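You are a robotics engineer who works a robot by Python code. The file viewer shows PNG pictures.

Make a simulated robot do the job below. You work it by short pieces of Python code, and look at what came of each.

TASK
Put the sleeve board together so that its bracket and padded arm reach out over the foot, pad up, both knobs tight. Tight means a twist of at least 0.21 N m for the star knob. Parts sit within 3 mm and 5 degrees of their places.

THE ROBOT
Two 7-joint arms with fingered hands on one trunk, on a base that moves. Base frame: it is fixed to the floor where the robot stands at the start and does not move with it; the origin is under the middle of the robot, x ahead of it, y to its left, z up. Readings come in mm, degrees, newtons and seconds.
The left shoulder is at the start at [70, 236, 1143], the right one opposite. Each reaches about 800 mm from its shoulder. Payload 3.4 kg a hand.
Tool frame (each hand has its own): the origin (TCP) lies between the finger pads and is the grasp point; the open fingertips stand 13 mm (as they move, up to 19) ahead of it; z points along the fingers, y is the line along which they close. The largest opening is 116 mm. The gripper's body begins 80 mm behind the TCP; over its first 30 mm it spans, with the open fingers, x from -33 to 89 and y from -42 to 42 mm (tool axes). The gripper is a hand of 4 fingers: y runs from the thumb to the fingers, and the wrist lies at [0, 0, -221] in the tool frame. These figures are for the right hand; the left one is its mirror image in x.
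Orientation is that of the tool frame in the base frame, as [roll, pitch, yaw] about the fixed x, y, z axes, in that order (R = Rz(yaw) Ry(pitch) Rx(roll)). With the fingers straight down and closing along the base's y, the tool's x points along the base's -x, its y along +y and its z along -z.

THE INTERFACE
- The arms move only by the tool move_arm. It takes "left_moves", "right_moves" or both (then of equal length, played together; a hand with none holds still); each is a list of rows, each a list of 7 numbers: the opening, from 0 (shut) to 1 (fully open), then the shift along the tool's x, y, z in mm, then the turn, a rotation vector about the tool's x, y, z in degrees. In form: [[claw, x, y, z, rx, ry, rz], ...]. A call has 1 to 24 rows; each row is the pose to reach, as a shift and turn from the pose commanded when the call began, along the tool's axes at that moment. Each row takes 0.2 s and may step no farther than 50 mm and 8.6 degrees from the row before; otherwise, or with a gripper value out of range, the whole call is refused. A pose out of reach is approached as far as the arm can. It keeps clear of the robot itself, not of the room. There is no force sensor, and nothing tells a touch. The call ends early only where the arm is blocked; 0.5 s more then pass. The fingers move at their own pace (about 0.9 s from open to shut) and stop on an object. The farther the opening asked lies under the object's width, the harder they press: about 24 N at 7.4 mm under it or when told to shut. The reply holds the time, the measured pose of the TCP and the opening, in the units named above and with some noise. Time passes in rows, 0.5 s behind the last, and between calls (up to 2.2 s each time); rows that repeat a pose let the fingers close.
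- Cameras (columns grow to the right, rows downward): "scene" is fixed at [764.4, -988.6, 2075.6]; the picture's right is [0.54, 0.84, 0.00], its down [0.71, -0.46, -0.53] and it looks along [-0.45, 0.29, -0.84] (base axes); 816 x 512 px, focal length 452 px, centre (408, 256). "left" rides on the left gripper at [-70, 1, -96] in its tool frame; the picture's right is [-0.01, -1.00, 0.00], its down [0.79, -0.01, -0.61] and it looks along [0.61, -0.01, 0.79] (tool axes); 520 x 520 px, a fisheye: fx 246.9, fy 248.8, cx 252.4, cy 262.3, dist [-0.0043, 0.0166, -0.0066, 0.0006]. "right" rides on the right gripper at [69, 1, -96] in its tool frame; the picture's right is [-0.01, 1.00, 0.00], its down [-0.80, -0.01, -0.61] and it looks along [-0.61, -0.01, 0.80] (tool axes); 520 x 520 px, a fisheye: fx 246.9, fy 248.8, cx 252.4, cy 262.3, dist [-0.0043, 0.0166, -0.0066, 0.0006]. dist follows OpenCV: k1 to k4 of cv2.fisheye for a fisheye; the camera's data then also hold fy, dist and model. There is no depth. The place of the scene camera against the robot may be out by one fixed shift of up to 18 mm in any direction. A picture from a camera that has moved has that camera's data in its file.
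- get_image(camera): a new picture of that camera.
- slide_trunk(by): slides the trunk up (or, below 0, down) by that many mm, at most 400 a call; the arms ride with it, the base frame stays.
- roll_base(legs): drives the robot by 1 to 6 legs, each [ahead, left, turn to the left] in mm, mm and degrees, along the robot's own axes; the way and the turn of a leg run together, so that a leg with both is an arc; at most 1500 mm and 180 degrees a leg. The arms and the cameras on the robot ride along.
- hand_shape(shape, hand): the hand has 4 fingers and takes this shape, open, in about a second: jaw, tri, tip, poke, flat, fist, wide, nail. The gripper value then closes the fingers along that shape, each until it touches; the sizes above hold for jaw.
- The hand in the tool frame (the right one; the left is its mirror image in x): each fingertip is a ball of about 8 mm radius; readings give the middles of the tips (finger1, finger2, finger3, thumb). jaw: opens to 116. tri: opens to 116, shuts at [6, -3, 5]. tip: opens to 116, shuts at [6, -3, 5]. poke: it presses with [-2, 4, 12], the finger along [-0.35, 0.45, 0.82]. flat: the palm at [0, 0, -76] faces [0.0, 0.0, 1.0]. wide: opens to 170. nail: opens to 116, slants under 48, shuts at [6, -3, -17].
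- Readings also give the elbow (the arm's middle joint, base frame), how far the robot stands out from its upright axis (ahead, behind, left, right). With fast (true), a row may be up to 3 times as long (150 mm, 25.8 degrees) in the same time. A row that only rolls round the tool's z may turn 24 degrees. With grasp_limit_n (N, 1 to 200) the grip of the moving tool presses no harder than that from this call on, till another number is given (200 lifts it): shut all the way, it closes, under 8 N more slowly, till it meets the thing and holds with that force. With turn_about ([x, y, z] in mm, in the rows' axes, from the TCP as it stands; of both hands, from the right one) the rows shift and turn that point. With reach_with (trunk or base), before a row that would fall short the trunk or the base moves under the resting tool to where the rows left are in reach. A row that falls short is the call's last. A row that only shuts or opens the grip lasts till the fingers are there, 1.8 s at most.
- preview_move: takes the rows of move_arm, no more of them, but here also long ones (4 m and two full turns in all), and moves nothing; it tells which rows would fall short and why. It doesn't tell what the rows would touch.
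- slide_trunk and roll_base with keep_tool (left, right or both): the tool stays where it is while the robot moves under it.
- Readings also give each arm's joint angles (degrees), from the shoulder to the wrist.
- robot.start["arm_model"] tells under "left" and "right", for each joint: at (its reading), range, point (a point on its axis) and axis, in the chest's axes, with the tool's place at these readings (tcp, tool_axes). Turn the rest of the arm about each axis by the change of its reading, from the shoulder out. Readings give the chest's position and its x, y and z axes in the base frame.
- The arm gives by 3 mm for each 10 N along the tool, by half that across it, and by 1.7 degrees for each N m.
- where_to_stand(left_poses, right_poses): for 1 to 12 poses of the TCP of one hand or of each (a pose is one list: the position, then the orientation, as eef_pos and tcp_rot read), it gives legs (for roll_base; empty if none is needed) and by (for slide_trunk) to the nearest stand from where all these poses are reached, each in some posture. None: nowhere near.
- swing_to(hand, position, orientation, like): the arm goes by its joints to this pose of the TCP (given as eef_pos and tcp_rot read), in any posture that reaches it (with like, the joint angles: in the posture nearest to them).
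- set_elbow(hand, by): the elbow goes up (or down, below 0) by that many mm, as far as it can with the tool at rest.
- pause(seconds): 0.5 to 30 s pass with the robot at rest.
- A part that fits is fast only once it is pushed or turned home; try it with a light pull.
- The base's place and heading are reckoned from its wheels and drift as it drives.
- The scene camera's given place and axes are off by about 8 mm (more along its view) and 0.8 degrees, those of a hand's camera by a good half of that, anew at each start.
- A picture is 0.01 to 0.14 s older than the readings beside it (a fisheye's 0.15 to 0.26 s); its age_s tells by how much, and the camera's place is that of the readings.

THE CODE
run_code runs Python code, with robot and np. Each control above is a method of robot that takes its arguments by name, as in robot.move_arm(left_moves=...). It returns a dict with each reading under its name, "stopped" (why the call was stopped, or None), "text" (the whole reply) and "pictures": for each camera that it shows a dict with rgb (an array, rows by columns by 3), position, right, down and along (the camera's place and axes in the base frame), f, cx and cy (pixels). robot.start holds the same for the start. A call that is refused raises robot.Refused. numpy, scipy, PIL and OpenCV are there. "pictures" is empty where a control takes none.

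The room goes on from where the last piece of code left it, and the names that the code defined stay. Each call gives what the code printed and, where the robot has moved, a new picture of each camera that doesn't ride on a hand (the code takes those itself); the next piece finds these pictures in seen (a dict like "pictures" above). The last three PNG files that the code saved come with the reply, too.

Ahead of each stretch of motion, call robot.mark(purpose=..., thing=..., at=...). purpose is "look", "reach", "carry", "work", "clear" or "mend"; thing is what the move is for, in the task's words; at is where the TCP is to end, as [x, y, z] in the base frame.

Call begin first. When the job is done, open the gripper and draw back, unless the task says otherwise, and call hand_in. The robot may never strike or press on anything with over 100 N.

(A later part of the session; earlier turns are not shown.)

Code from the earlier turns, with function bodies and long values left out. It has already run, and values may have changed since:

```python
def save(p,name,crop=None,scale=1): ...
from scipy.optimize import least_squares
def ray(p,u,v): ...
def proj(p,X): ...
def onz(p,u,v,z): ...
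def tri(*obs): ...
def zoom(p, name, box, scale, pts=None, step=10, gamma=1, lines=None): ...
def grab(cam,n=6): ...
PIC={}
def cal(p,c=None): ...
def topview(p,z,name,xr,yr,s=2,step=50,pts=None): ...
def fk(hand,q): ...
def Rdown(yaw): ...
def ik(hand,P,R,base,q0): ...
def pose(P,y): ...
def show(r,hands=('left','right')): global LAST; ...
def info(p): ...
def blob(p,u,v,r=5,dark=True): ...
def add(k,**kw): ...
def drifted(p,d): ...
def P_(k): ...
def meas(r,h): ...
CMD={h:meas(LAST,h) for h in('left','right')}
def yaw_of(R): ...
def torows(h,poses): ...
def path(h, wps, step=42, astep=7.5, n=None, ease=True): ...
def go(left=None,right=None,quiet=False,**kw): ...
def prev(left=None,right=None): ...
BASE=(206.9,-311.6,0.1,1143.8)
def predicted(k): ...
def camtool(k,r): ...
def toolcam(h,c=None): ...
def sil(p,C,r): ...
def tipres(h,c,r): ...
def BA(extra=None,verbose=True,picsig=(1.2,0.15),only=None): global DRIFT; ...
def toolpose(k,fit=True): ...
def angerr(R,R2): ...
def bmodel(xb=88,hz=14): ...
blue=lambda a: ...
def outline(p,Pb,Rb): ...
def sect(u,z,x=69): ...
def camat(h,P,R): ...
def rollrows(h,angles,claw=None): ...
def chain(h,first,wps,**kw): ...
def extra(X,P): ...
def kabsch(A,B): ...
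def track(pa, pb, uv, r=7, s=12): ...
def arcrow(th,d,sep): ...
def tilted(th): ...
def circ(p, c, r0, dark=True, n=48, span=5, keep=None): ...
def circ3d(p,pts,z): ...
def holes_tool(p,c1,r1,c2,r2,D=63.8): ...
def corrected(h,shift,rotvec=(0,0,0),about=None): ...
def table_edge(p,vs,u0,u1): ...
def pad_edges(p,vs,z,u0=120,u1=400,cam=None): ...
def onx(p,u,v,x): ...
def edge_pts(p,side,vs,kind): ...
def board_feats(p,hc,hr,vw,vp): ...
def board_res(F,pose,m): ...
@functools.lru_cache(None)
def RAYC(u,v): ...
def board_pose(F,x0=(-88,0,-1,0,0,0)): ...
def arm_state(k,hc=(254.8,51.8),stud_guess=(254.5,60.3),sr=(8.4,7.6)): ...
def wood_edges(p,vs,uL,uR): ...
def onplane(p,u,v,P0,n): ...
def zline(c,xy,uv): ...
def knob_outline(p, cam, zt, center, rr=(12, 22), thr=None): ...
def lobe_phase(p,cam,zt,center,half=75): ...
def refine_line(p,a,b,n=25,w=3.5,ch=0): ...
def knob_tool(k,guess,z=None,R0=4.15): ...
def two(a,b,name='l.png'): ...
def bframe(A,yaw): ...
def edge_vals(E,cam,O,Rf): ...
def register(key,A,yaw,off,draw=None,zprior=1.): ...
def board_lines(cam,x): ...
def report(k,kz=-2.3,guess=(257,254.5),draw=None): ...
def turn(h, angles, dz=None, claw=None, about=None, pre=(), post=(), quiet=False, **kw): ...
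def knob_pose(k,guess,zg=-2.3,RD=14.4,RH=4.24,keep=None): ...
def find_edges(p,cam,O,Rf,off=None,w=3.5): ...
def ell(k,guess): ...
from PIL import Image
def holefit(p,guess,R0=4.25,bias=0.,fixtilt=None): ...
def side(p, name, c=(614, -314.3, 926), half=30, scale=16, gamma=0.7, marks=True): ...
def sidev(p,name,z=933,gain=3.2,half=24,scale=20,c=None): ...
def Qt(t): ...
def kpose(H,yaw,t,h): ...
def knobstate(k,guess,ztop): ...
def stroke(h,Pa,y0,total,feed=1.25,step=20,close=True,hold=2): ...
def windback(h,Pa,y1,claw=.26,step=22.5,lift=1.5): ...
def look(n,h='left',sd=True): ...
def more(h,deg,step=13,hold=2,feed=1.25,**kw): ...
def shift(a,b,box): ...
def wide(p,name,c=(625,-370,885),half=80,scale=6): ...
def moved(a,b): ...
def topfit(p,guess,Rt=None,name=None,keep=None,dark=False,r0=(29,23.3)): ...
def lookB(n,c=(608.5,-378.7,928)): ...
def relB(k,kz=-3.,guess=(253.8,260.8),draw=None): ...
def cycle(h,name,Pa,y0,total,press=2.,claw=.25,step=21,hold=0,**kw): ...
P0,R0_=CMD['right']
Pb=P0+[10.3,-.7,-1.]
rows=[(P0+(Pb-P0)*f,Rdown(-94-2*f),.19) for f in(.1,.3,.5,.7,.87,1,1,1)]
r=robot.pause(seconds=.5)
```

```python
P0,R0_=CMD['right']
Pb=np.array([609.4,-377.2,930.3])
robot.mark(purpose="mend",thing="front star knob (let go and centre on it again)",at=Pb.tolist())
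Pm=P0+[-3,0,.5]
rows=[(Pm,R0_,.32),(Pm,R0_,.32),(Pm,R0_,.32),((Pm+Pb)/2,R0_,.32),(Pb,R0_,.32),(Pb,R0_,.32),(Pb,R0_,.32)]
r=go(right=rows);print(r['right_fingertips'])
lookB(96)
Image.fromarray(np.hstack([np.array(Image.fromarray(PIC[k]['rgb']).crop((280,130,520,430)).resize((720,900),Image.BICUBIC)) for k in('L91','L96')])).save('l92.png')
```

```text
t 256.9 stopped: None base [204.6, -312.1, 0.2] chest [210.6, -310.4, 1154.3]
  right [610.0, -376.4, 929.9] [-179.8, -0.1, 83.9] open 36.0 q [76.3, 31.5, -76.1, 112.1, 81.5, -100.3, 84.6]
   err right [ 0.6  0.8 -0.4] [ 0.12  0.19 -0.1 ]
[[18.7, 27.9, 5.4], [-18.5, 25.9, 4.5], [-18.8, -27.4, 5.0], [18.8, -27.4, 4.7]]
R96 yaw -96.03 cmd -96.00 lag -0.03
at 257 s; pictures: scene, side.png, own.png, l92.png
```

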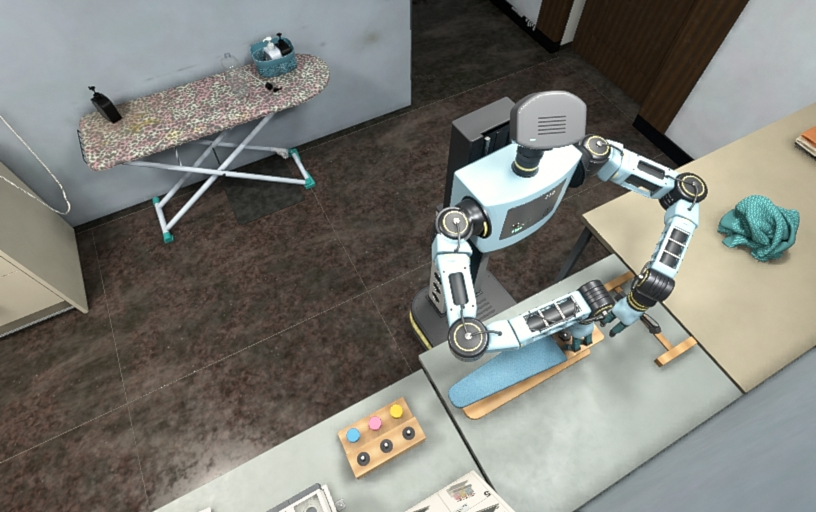

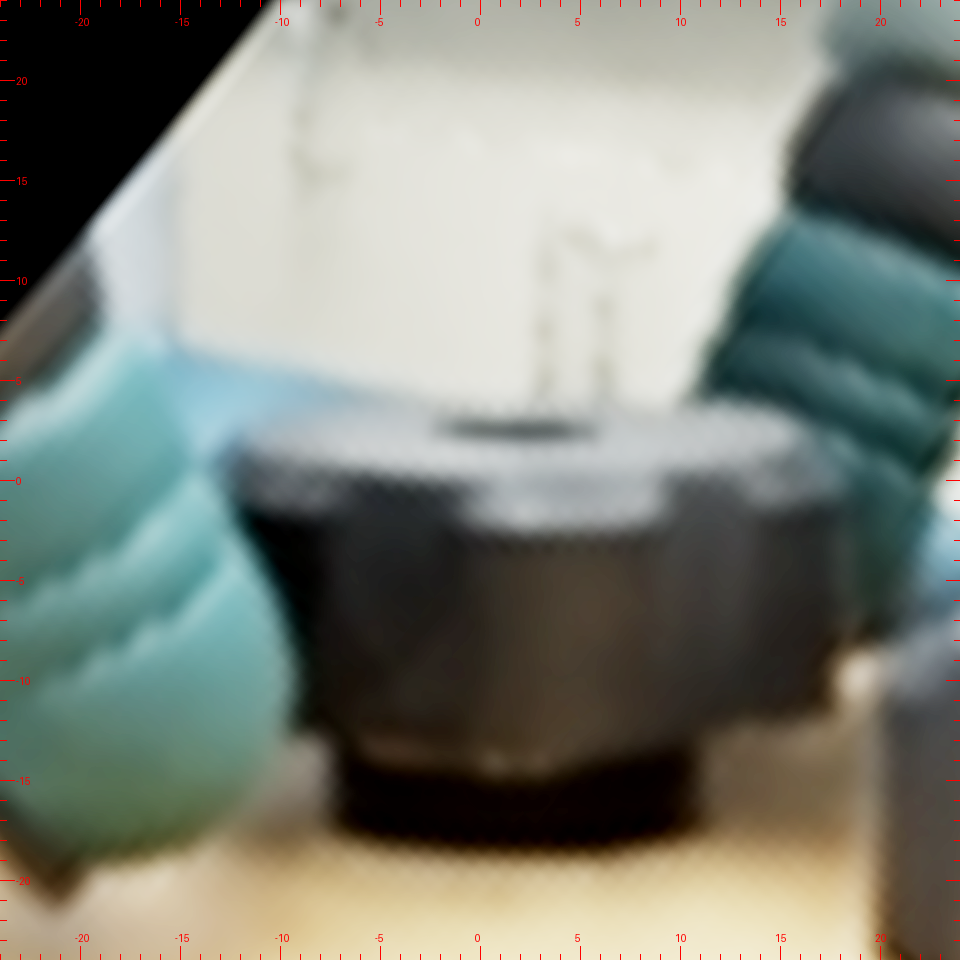

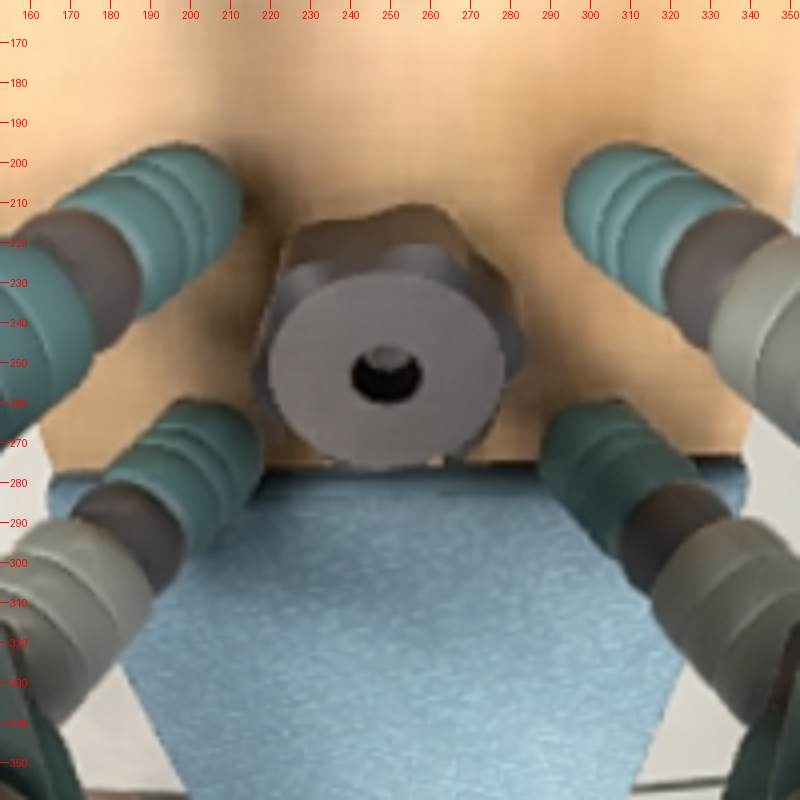

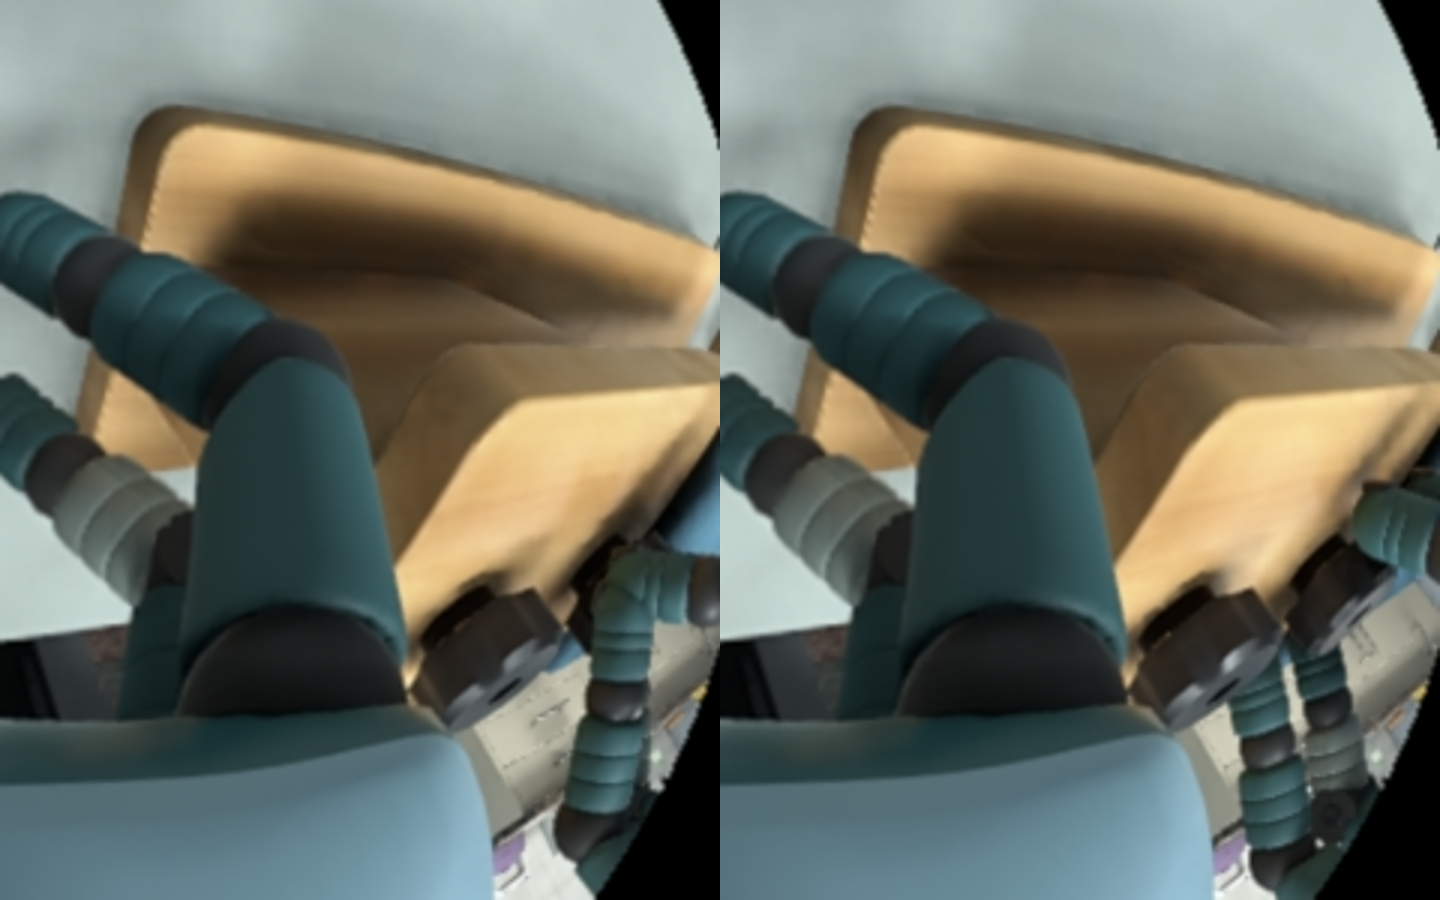

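```python
P0,R0_=CMD['right'];ax=np.array([608.2,-377.2])
robot.mark(purpose="reach",thing="front star knob (lower grip to tighten it)",at=[608.2,-377.2,928.6])
rows=[(np.r_[ax,933.5],R0_,.3),(np.r_[ax,934.],Rdown(-86),.26),(np.r_[ax,934.],Rdown(-68),.24),(np.r_[ax,934.],Rdown(-56),.24),(np.r_[ax,933.],Rdown(-56),.13),(np.r_[ax,930.5],Rdown(-56),.13),(np.r_[ax,928.8],Rdown(-56),.13),(np.r_[ax,928.8],Rdown(-56),.13)]
r=go(right=rows);print(r['right_fingertips'])
lookB(97)
```

```text
t 260.1 stopped: None base [204.6, -312.1, 0.2] chest [210.3, -310.2, 1153.8]
  right [608.8, -377.1, 931.2] [180.0, -0.1, 123.8] open 14.9 q [78.1, 32.0, -77.9, 112.4, 82.7, -99.1, 45.0]
   err right [0.6 0.1 2.4] [ 0.08  0.06 -0.2 ]
[[18.9, 12.8, 4.3], [-18.4, 11.9, 2.7], [-19.6, -11.9, 2.6], [19.4, -12.9, 3.7]]
R97 yaw -56.11 cmd -56.00 lag -0.11
at 260 s; pictures: scene, side.png, own.png
```

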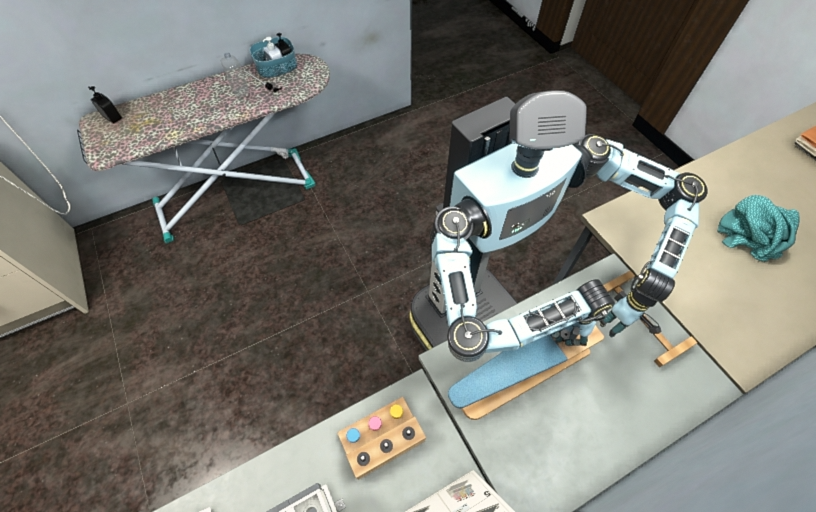

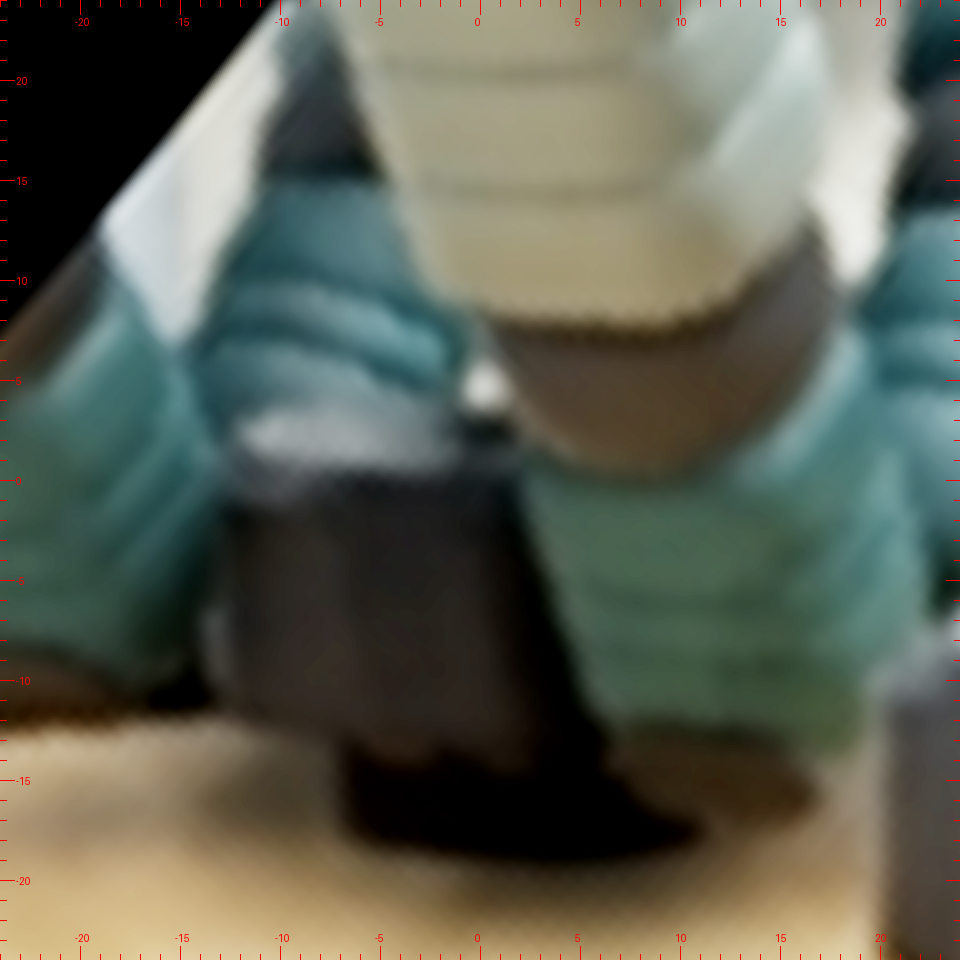

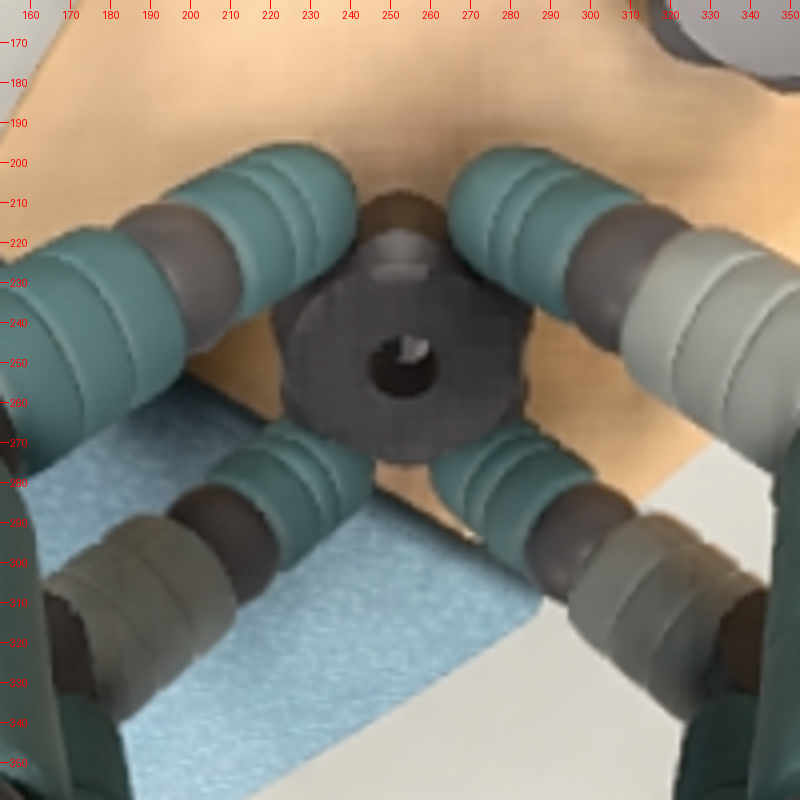

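```python
Pb=np.r_[ax,929.3]
robot.mark(purpose="work",thing="front star knob (tighten it)",at=Pb.tolist())
rows=[(Pb,Rdown(-56),0.)]+stroke('right',Pb,-56,42,feed=0,step=11,close=False,hold=1)
r=go(right=rows,grasp_limit_n=18);print(r['right_fingertips'])
lookB(98)
```

```text
t 262.0 stopped: None base [204.6, -312.2, 0.2] chest [210.5, -310.9, 1153.8]
  right [608.5, -377.7, 930.4] [-180.0, -0.3, 82.9] open 11.3 q [75.6, 31.8, -75.6, 112.6, 81.1, -100.5, 85.6]
   err right [ 0.3 -0.5  1.1] [ 0.3  -0.04  0.9 ]
[[19.3, 10.9, 3.5], [-18.5, 7.3, 2.3], [-19.1, -6.5, 0.8], [20.1, -10.1, 3.3]]
R98 yaw -97.00 cmd -98.00 lag 1.00
at 262 s; pictures: scene, side.png, own.png
```

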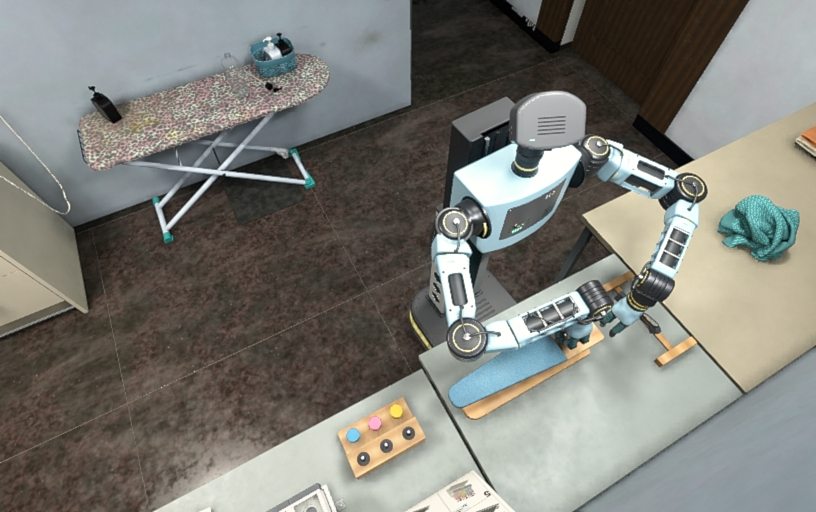

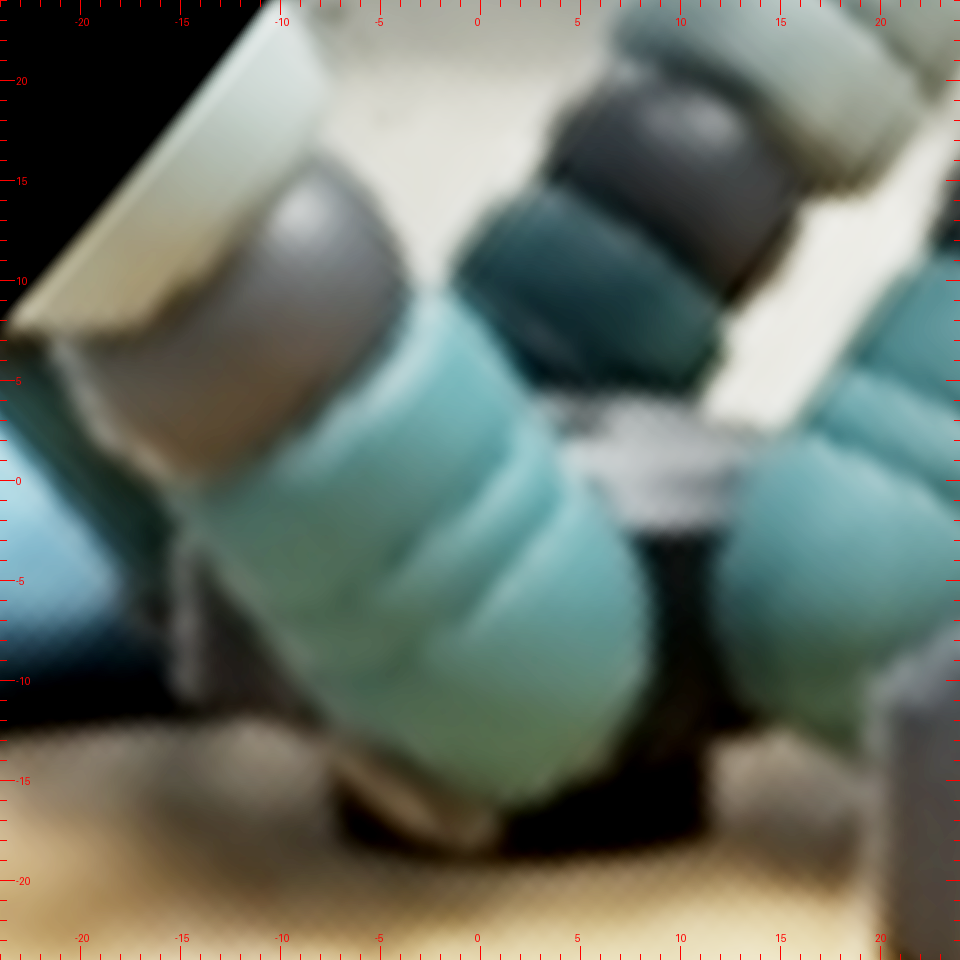

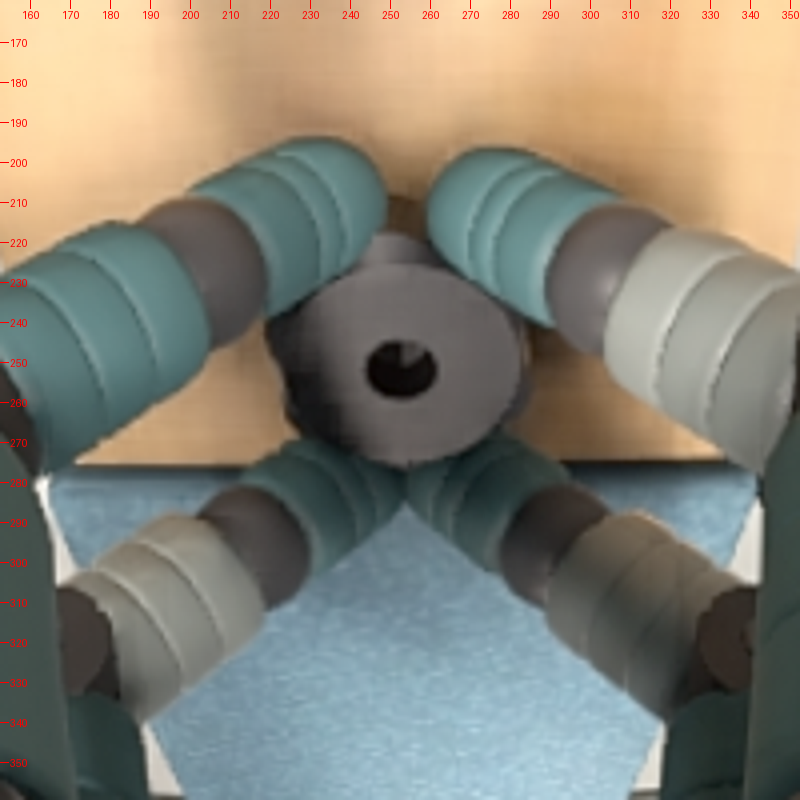

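```python
r=robot.pause(seconds=.5);LAST=r;print(r['right_eef_pos'],r['right_tcp_rot'],r['right_joint angles'],r['right_fingertips'])
lookB(99)
```

```text
[608.5, -377.7, 930.4] [-180.0, -0.3, 82.9] [75.6, 31.8, -75.6, 112.6, 81.1, -100.5, 85.7] [[19.3, 10.9, 3.5], [-18.5, 7.3, 2.3], [-19.1, -6.5, 0.8], [20.1, -10.1, 3.3]]
R99 yaw -97.03 cmd -98.00 lag 0.97
at 263 s; pictures: scene, side.png, own.png
```

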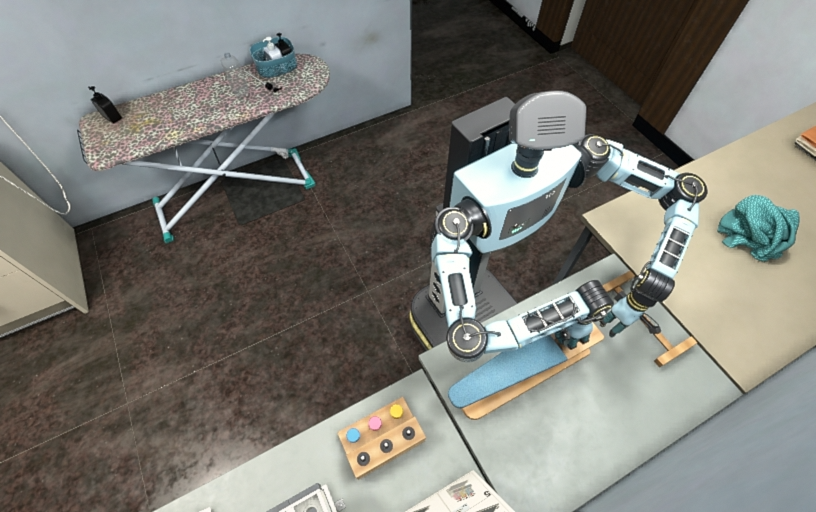

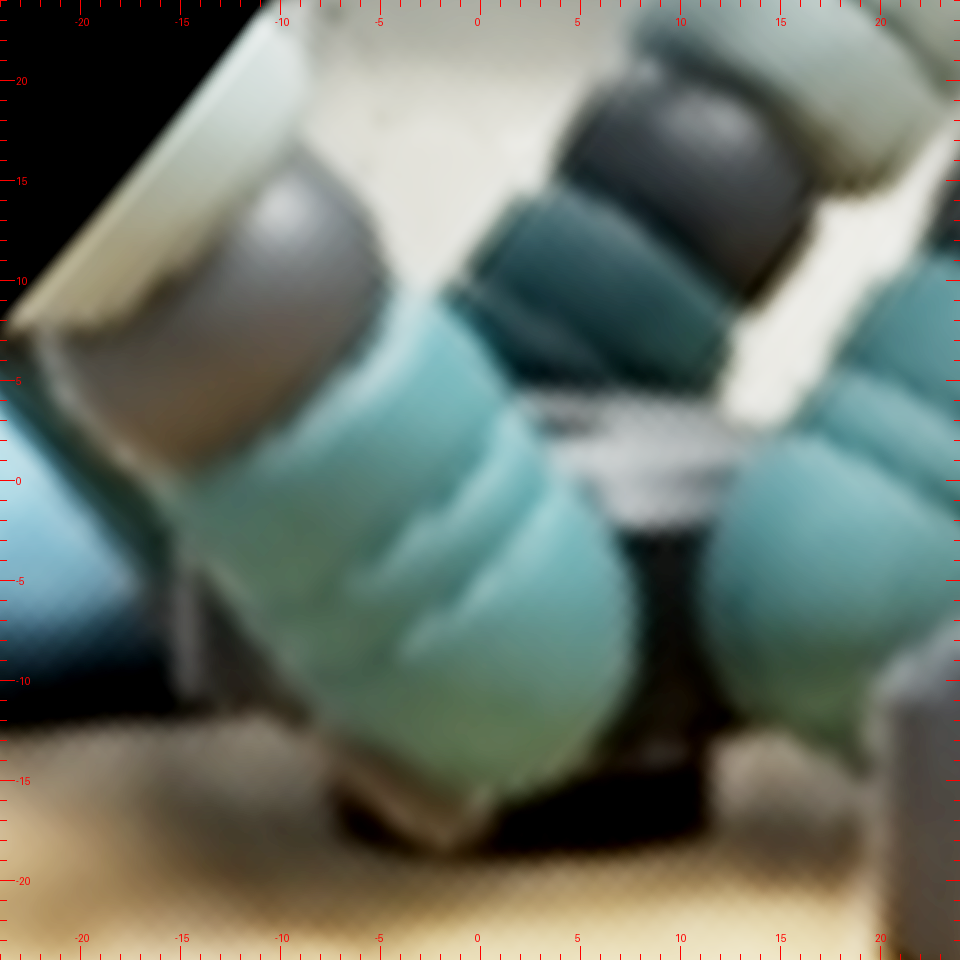

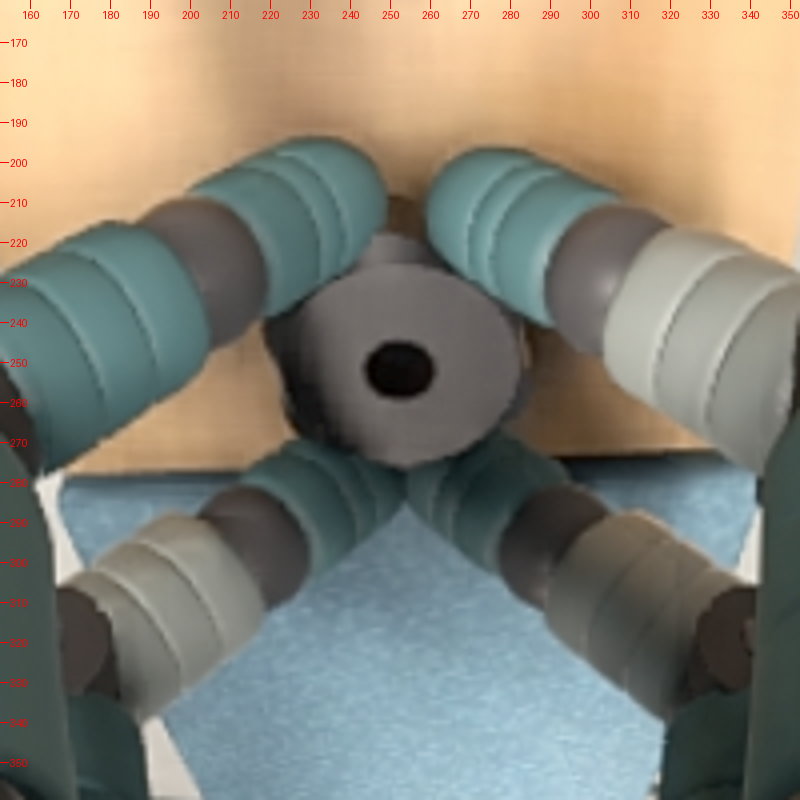

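```python
P0,R0_=CMD['right'];b4=(yaw_of(toolpose('R99',False)[1]),LAST['right_tcp_rot'][2],LAST['right_joint angles'][6])
robot.mark(purpose="clear",thing="front star knob",at=(P0+[0,0,1.5]).tolist())
r=go(right=[(P0+[0,0,1.5],R0_,.26)]*3);print(r['right_fingertips'])
lookB(100);print(b4,r['right_tcp_rot'][2],r['right_joint angles'][6])
Image.fromarray(PIC['R100']['rgb']).resize((1040,1040)).save('r100.png')
```

```text
t 263.7 stopped: None base [204.6, -312.1, 0.2] chest [210.5, -308.8, 1155.2]
  right [608.1, -377.7, 931.5] [-179.8, -0.2, 81.9] open 28.8 q [75.8, 31.6, -75.3, 112.6, 81.4, -100.8, 86.7]
   err right [-0.1 -0.5  0.7] [ 0.23  0.17 -0.1 ]
[[19.6, 22.8, 5.3], [-19.0, 23.9, 4.7], [-19.2, -23.9, 5.7], [19.3, -23.1, 5.0]]
R100 yaw -97.92 cmd -98.00 lag 0.08
(-97.03039722699273, 82.9, 85.7) 81.9 86.7
at 264 s; pictures: scene, side.png, own.png, r100.png
```

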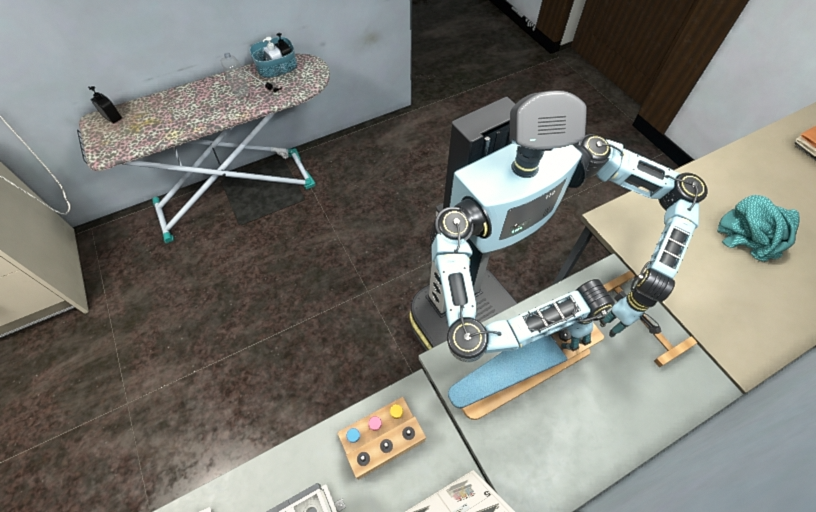

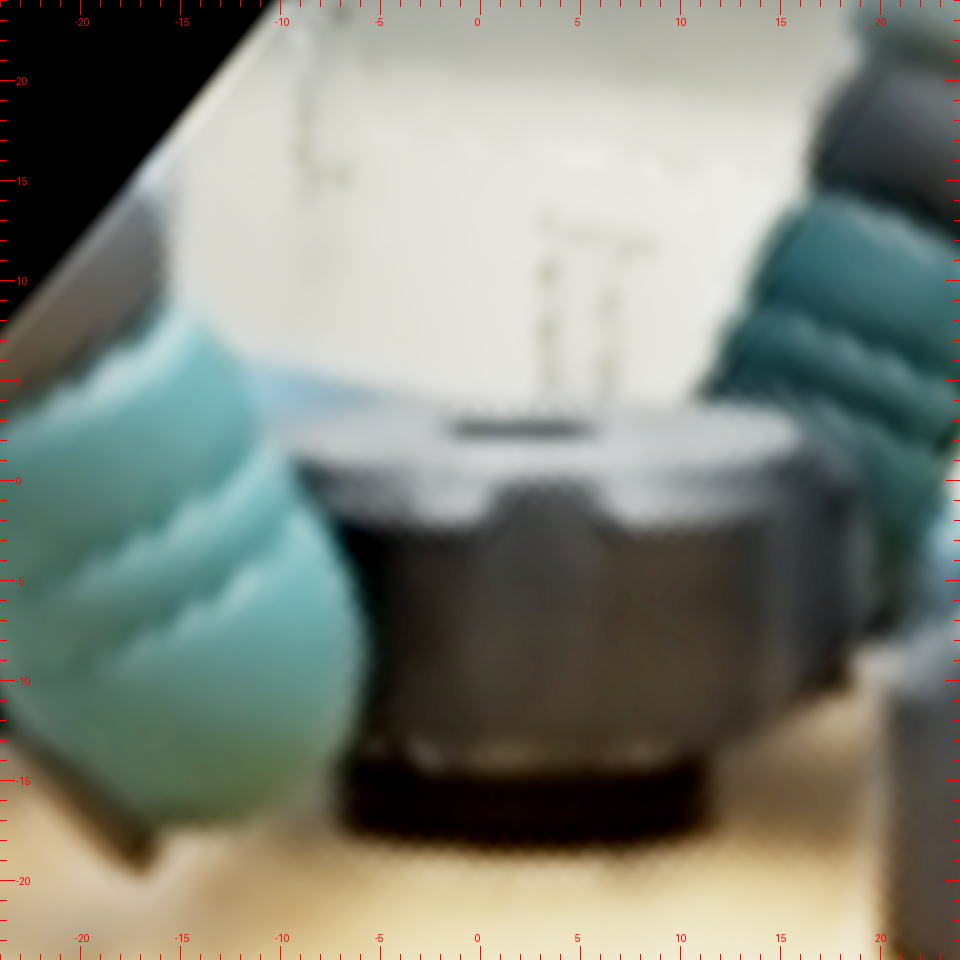

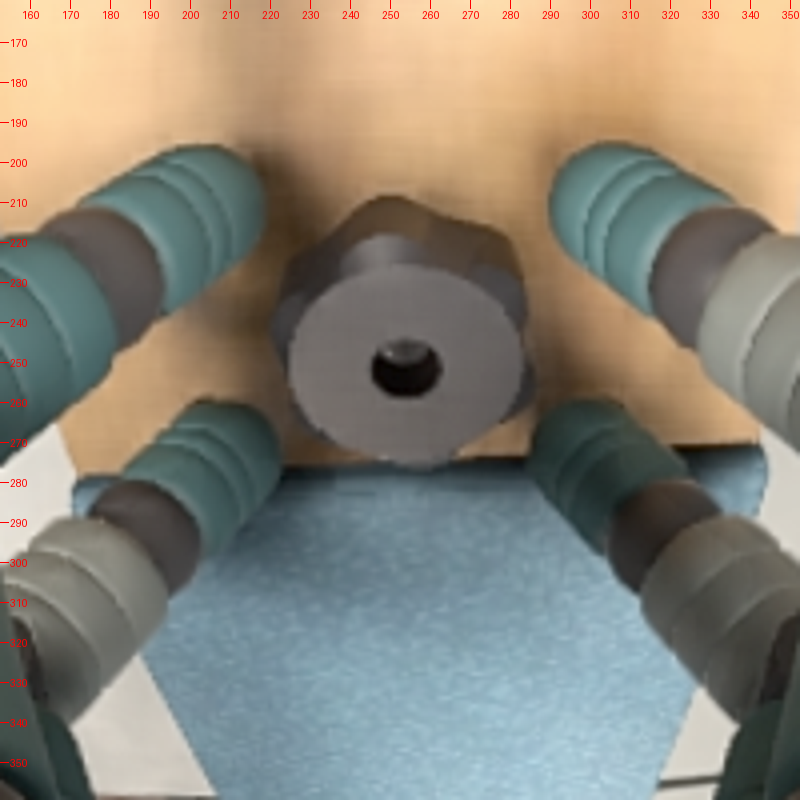

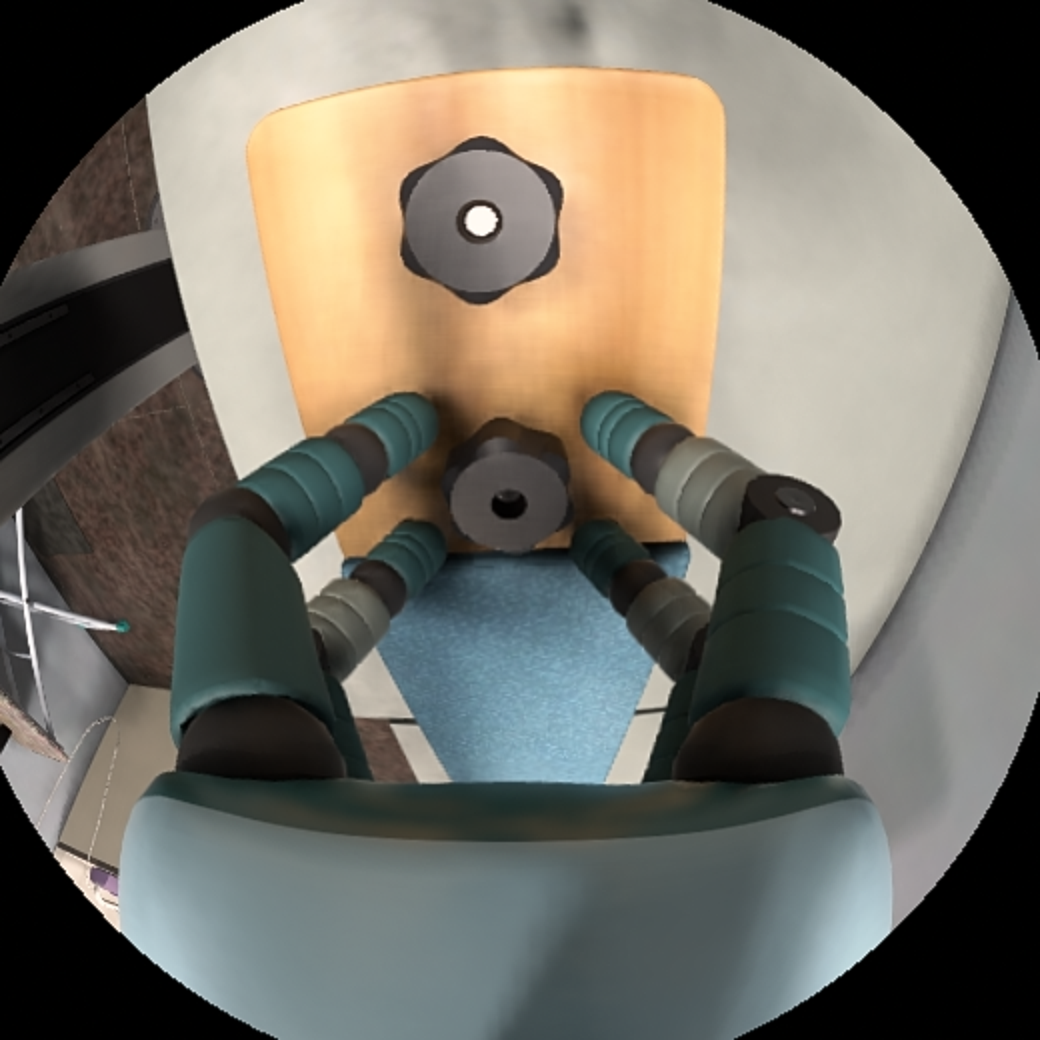

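```python
p=PIC['R100'];c=cal(p);P,R=toolpose('R100',False);t=toolcam('right')
eA=circ(p,(240.3,110.3),(40,36.5),dark=False,span=3,n=72,keep=lambda a:abs((np.degrees(a)-30+30)%60-30)<14)
eB=circ(p,(253.8,250.3),(29,23.5),dark=False,span=2.5,n=72,keep=lambda a:np.sin(a)<0)
out={}
for n,e in(('A',eA),('B',eB)):
    D=np.array([ray(c,u,v)[1] for u,v in e]);o=c['position']
    f=lambda x:np.linalg.norm((o+D*((x[2]-o[2])/D[:,2])[:,None])[:,:2]-x[:2],axis=1)-13.94
    s=least_squares(f,[610,-313 if n=='A' else -377,930],loss='soft_l1',f_scale=.05);out[n]=s.x;print(n,s.x,np.abs(s.fun).mean())
print('TCP',P,'B-TCP',out['B']-P,'A-B',out['A']-out['B'],np.linalg.norm(out['A']-out['B']))
az,rr=knob_outline(p,c,out['A'][2]-2.5,out['A'][:2],rr=(14.3,20))
M=np.c_[np.ones(len(az)),np.cos(6*az),np.sin(6*az)];k=np.linalg.lstsq(M,rr,rcond=None)[0];print('lobes A',np.degrees(np.arctan2(k[2],k[1]))/6%60,k)
zoom(p,'a.png',(185,55,295,165),8,pts=eA)
print(ik('right',[612,-313.4,928],Rdown(20),BASE,np.array(LAST['right_joint angles'])))
```

```text
A [ 614.08 -312.34  932.26] 0.060805053363805976
B [ 610.36 -376.    931.93] 0.0814274575848298
TCP [ 609.5  -377.06  932.76] B-TCP [ 0.85  1.05 -0.83] A-B [ 3.72 63.66  0.33] 63.773775398607874
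lobes A 19.92590981219675 [15.9  -0.52  0.91]
(array([ 81.14,  18.86, -80.2 , 101.61,  83.26, -98.33, -28.35]), 0.0003246292390240425, array([ 540.12, -606.88, 1108.8 ]))
at 264 s; pictures: a.png
```

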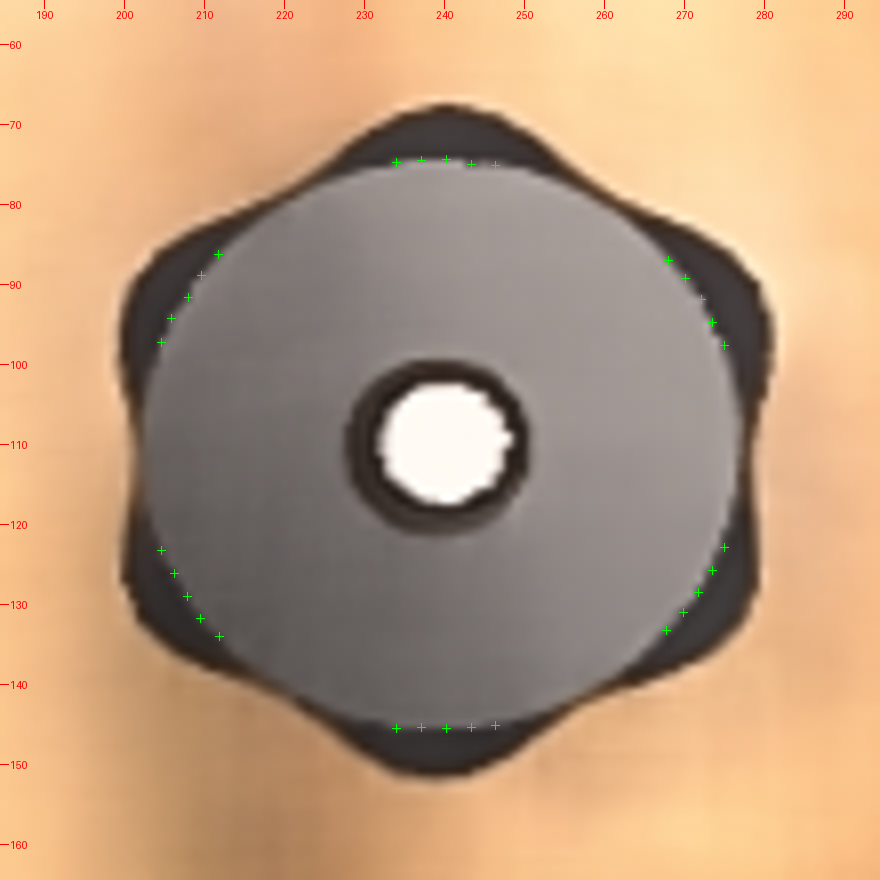

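```python
P0,R0_=CMD['right'];PA=np.array([611.9,-313.5,930.3])
pts=[(P0+[0,0,10],-98),(P0+[0,0,21],-88),(P0+[0,2,24],-66),(P0+[.6,11,24],-44),(P0+[1.5,26,24],-22),(P0+[2.6,44,24],-2),(P0+[3.4,58,23.5],13),(PA+[0,0,21],20),(PA+[0,0,12],20),(PA+[0,0,4],20),(PA,20),(PA,20),(PA,20)]
rows=[(np.array(p),Rdown(y),.26) for p,y in pts]
robot.mark(purpose="reach",thing="rear star knob (check that it is still tight)",at=PA.tolist())
try:
    r=go(right=rows);print(r['right_fingertips'])
    lookB(101,c=(611,-314,925))
except robot.Refused as e: print('refused',e)
```

```text
refused row 2 steps farther than a row can; nothing moved
at 264 s; pictures: scene
```

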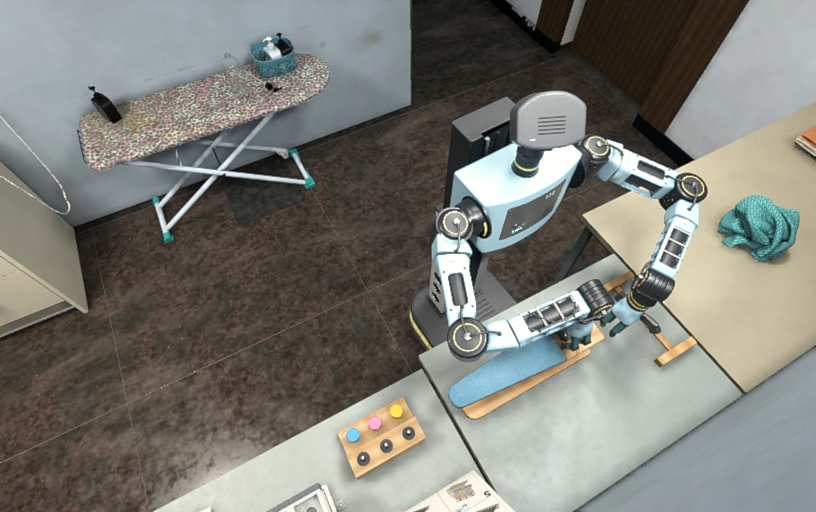

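```python
ys=np.r_[-94,np.linspace(-86,15,13),20,20,20,20]
zz=[8,16,21,23.5,24,24,24,24,24,24,24,23.5,21,15,7,1.5,-.5,-.5]
ff=[0,0,0,.03,.1,.21,.35,.5,.65,.79,.9,.97,1,1,1,1,1,1]
rows=[(np.r_[P0[:2]+(PA[:2]-P0[:2])*f,P0[2]+z],Rdown(y),.26) for y,z,f in zip(ys,zz,ff)];rows+=[rows[-1]]
r=go(right=rows);print(r['right_fingertips'])
lookB(101,c=(611,-314,925))
```

```text
t 267.7 stopped: None base [204.6, -312.1, 0.2] chest [209.9, -309.7, 1156.1]
  right [612.2, -313.2, 931.2] [-179.6, -0.1, -159.9] open 28.8 q [80.1, 18.8, -80.6, 102.8, 81.9, -98.3, -27.2]
   err right [0.3 0.3 0.9] [-0.41 -0.04  0.1 ]
[[19.6, 22.8, 5.3], [-18.0, 23.4, 5.1], [-18.9, -22.7, 5.3], [19.3, -23.1, 5.0]]
R101 yaw 20.05 cmd 20.00 lag 0.05
at 268 s; pictures: scene, side.png, own.png
```

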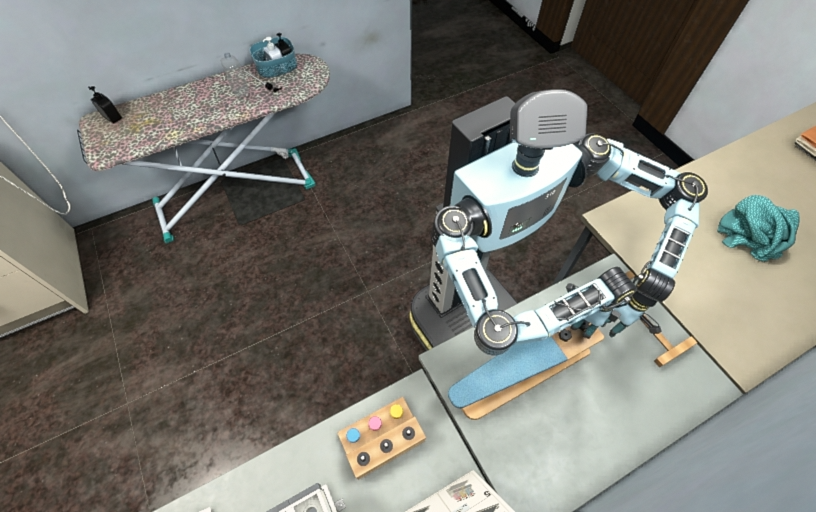

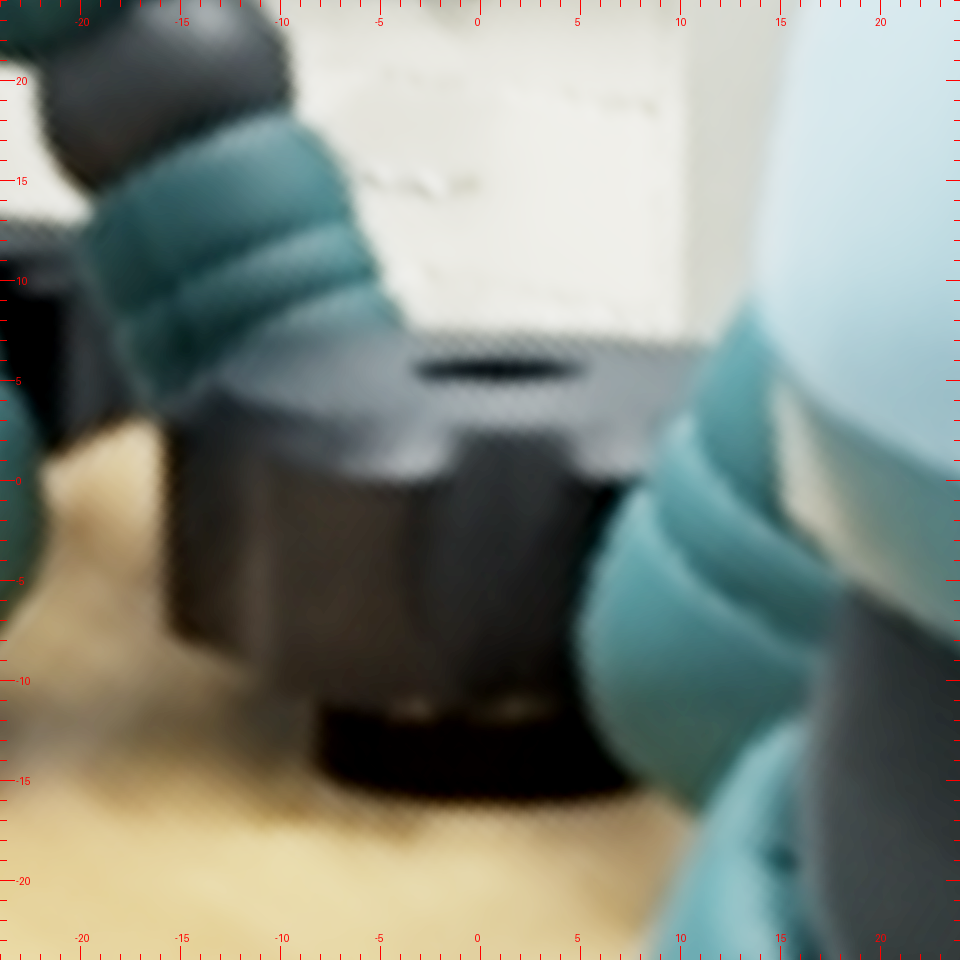

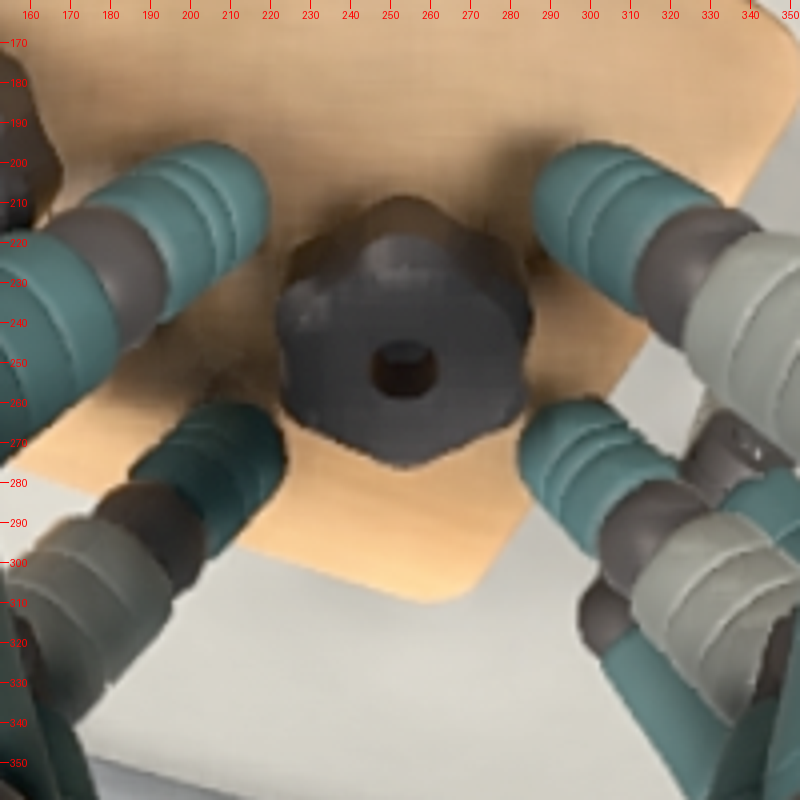

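```python
Pb=np.r_[PA[:2],929.2]
robot.mark(purpose="work",thing="rear star knob (tighten it fully)",at=Pb.tolist())
rows=[(Pb,Rdown(20),.2),(Pb,Rdown(20),0.)]+stroke('right',Pb,20,24,feed=0,step=6,close=False,hold=2)
r=go(right=rows,grasp_limit_n=18);print(r['right_fingertips'])
lookB(102,c=(611,-314,925))
```

```text
t 270.7 stopped: None base [204.6, -312.1, 0.2] chest [211.0, -310.0, 1158.6]
  right [612.7, -313.1, 928.7] [-179.8, -0.2, 176.5] open 10.1 q [79.0, 18.9, -80.3, 102.8, 81.0, -98.3, -4.0]
   err right [ 0.8  0.4 -0.5] [-0.19  0.21  0.5 ]
[[18.7, 9.9, 1.7], [-19.3, 9.2, 3.2], [-18.4, -7.6, 3.3], [20.0, -8.8, 2.9]]
R102 yaw -3.40 cmd -4.00 lag 0.60
at 271 s; pictures: scene, side.png, own.png
```

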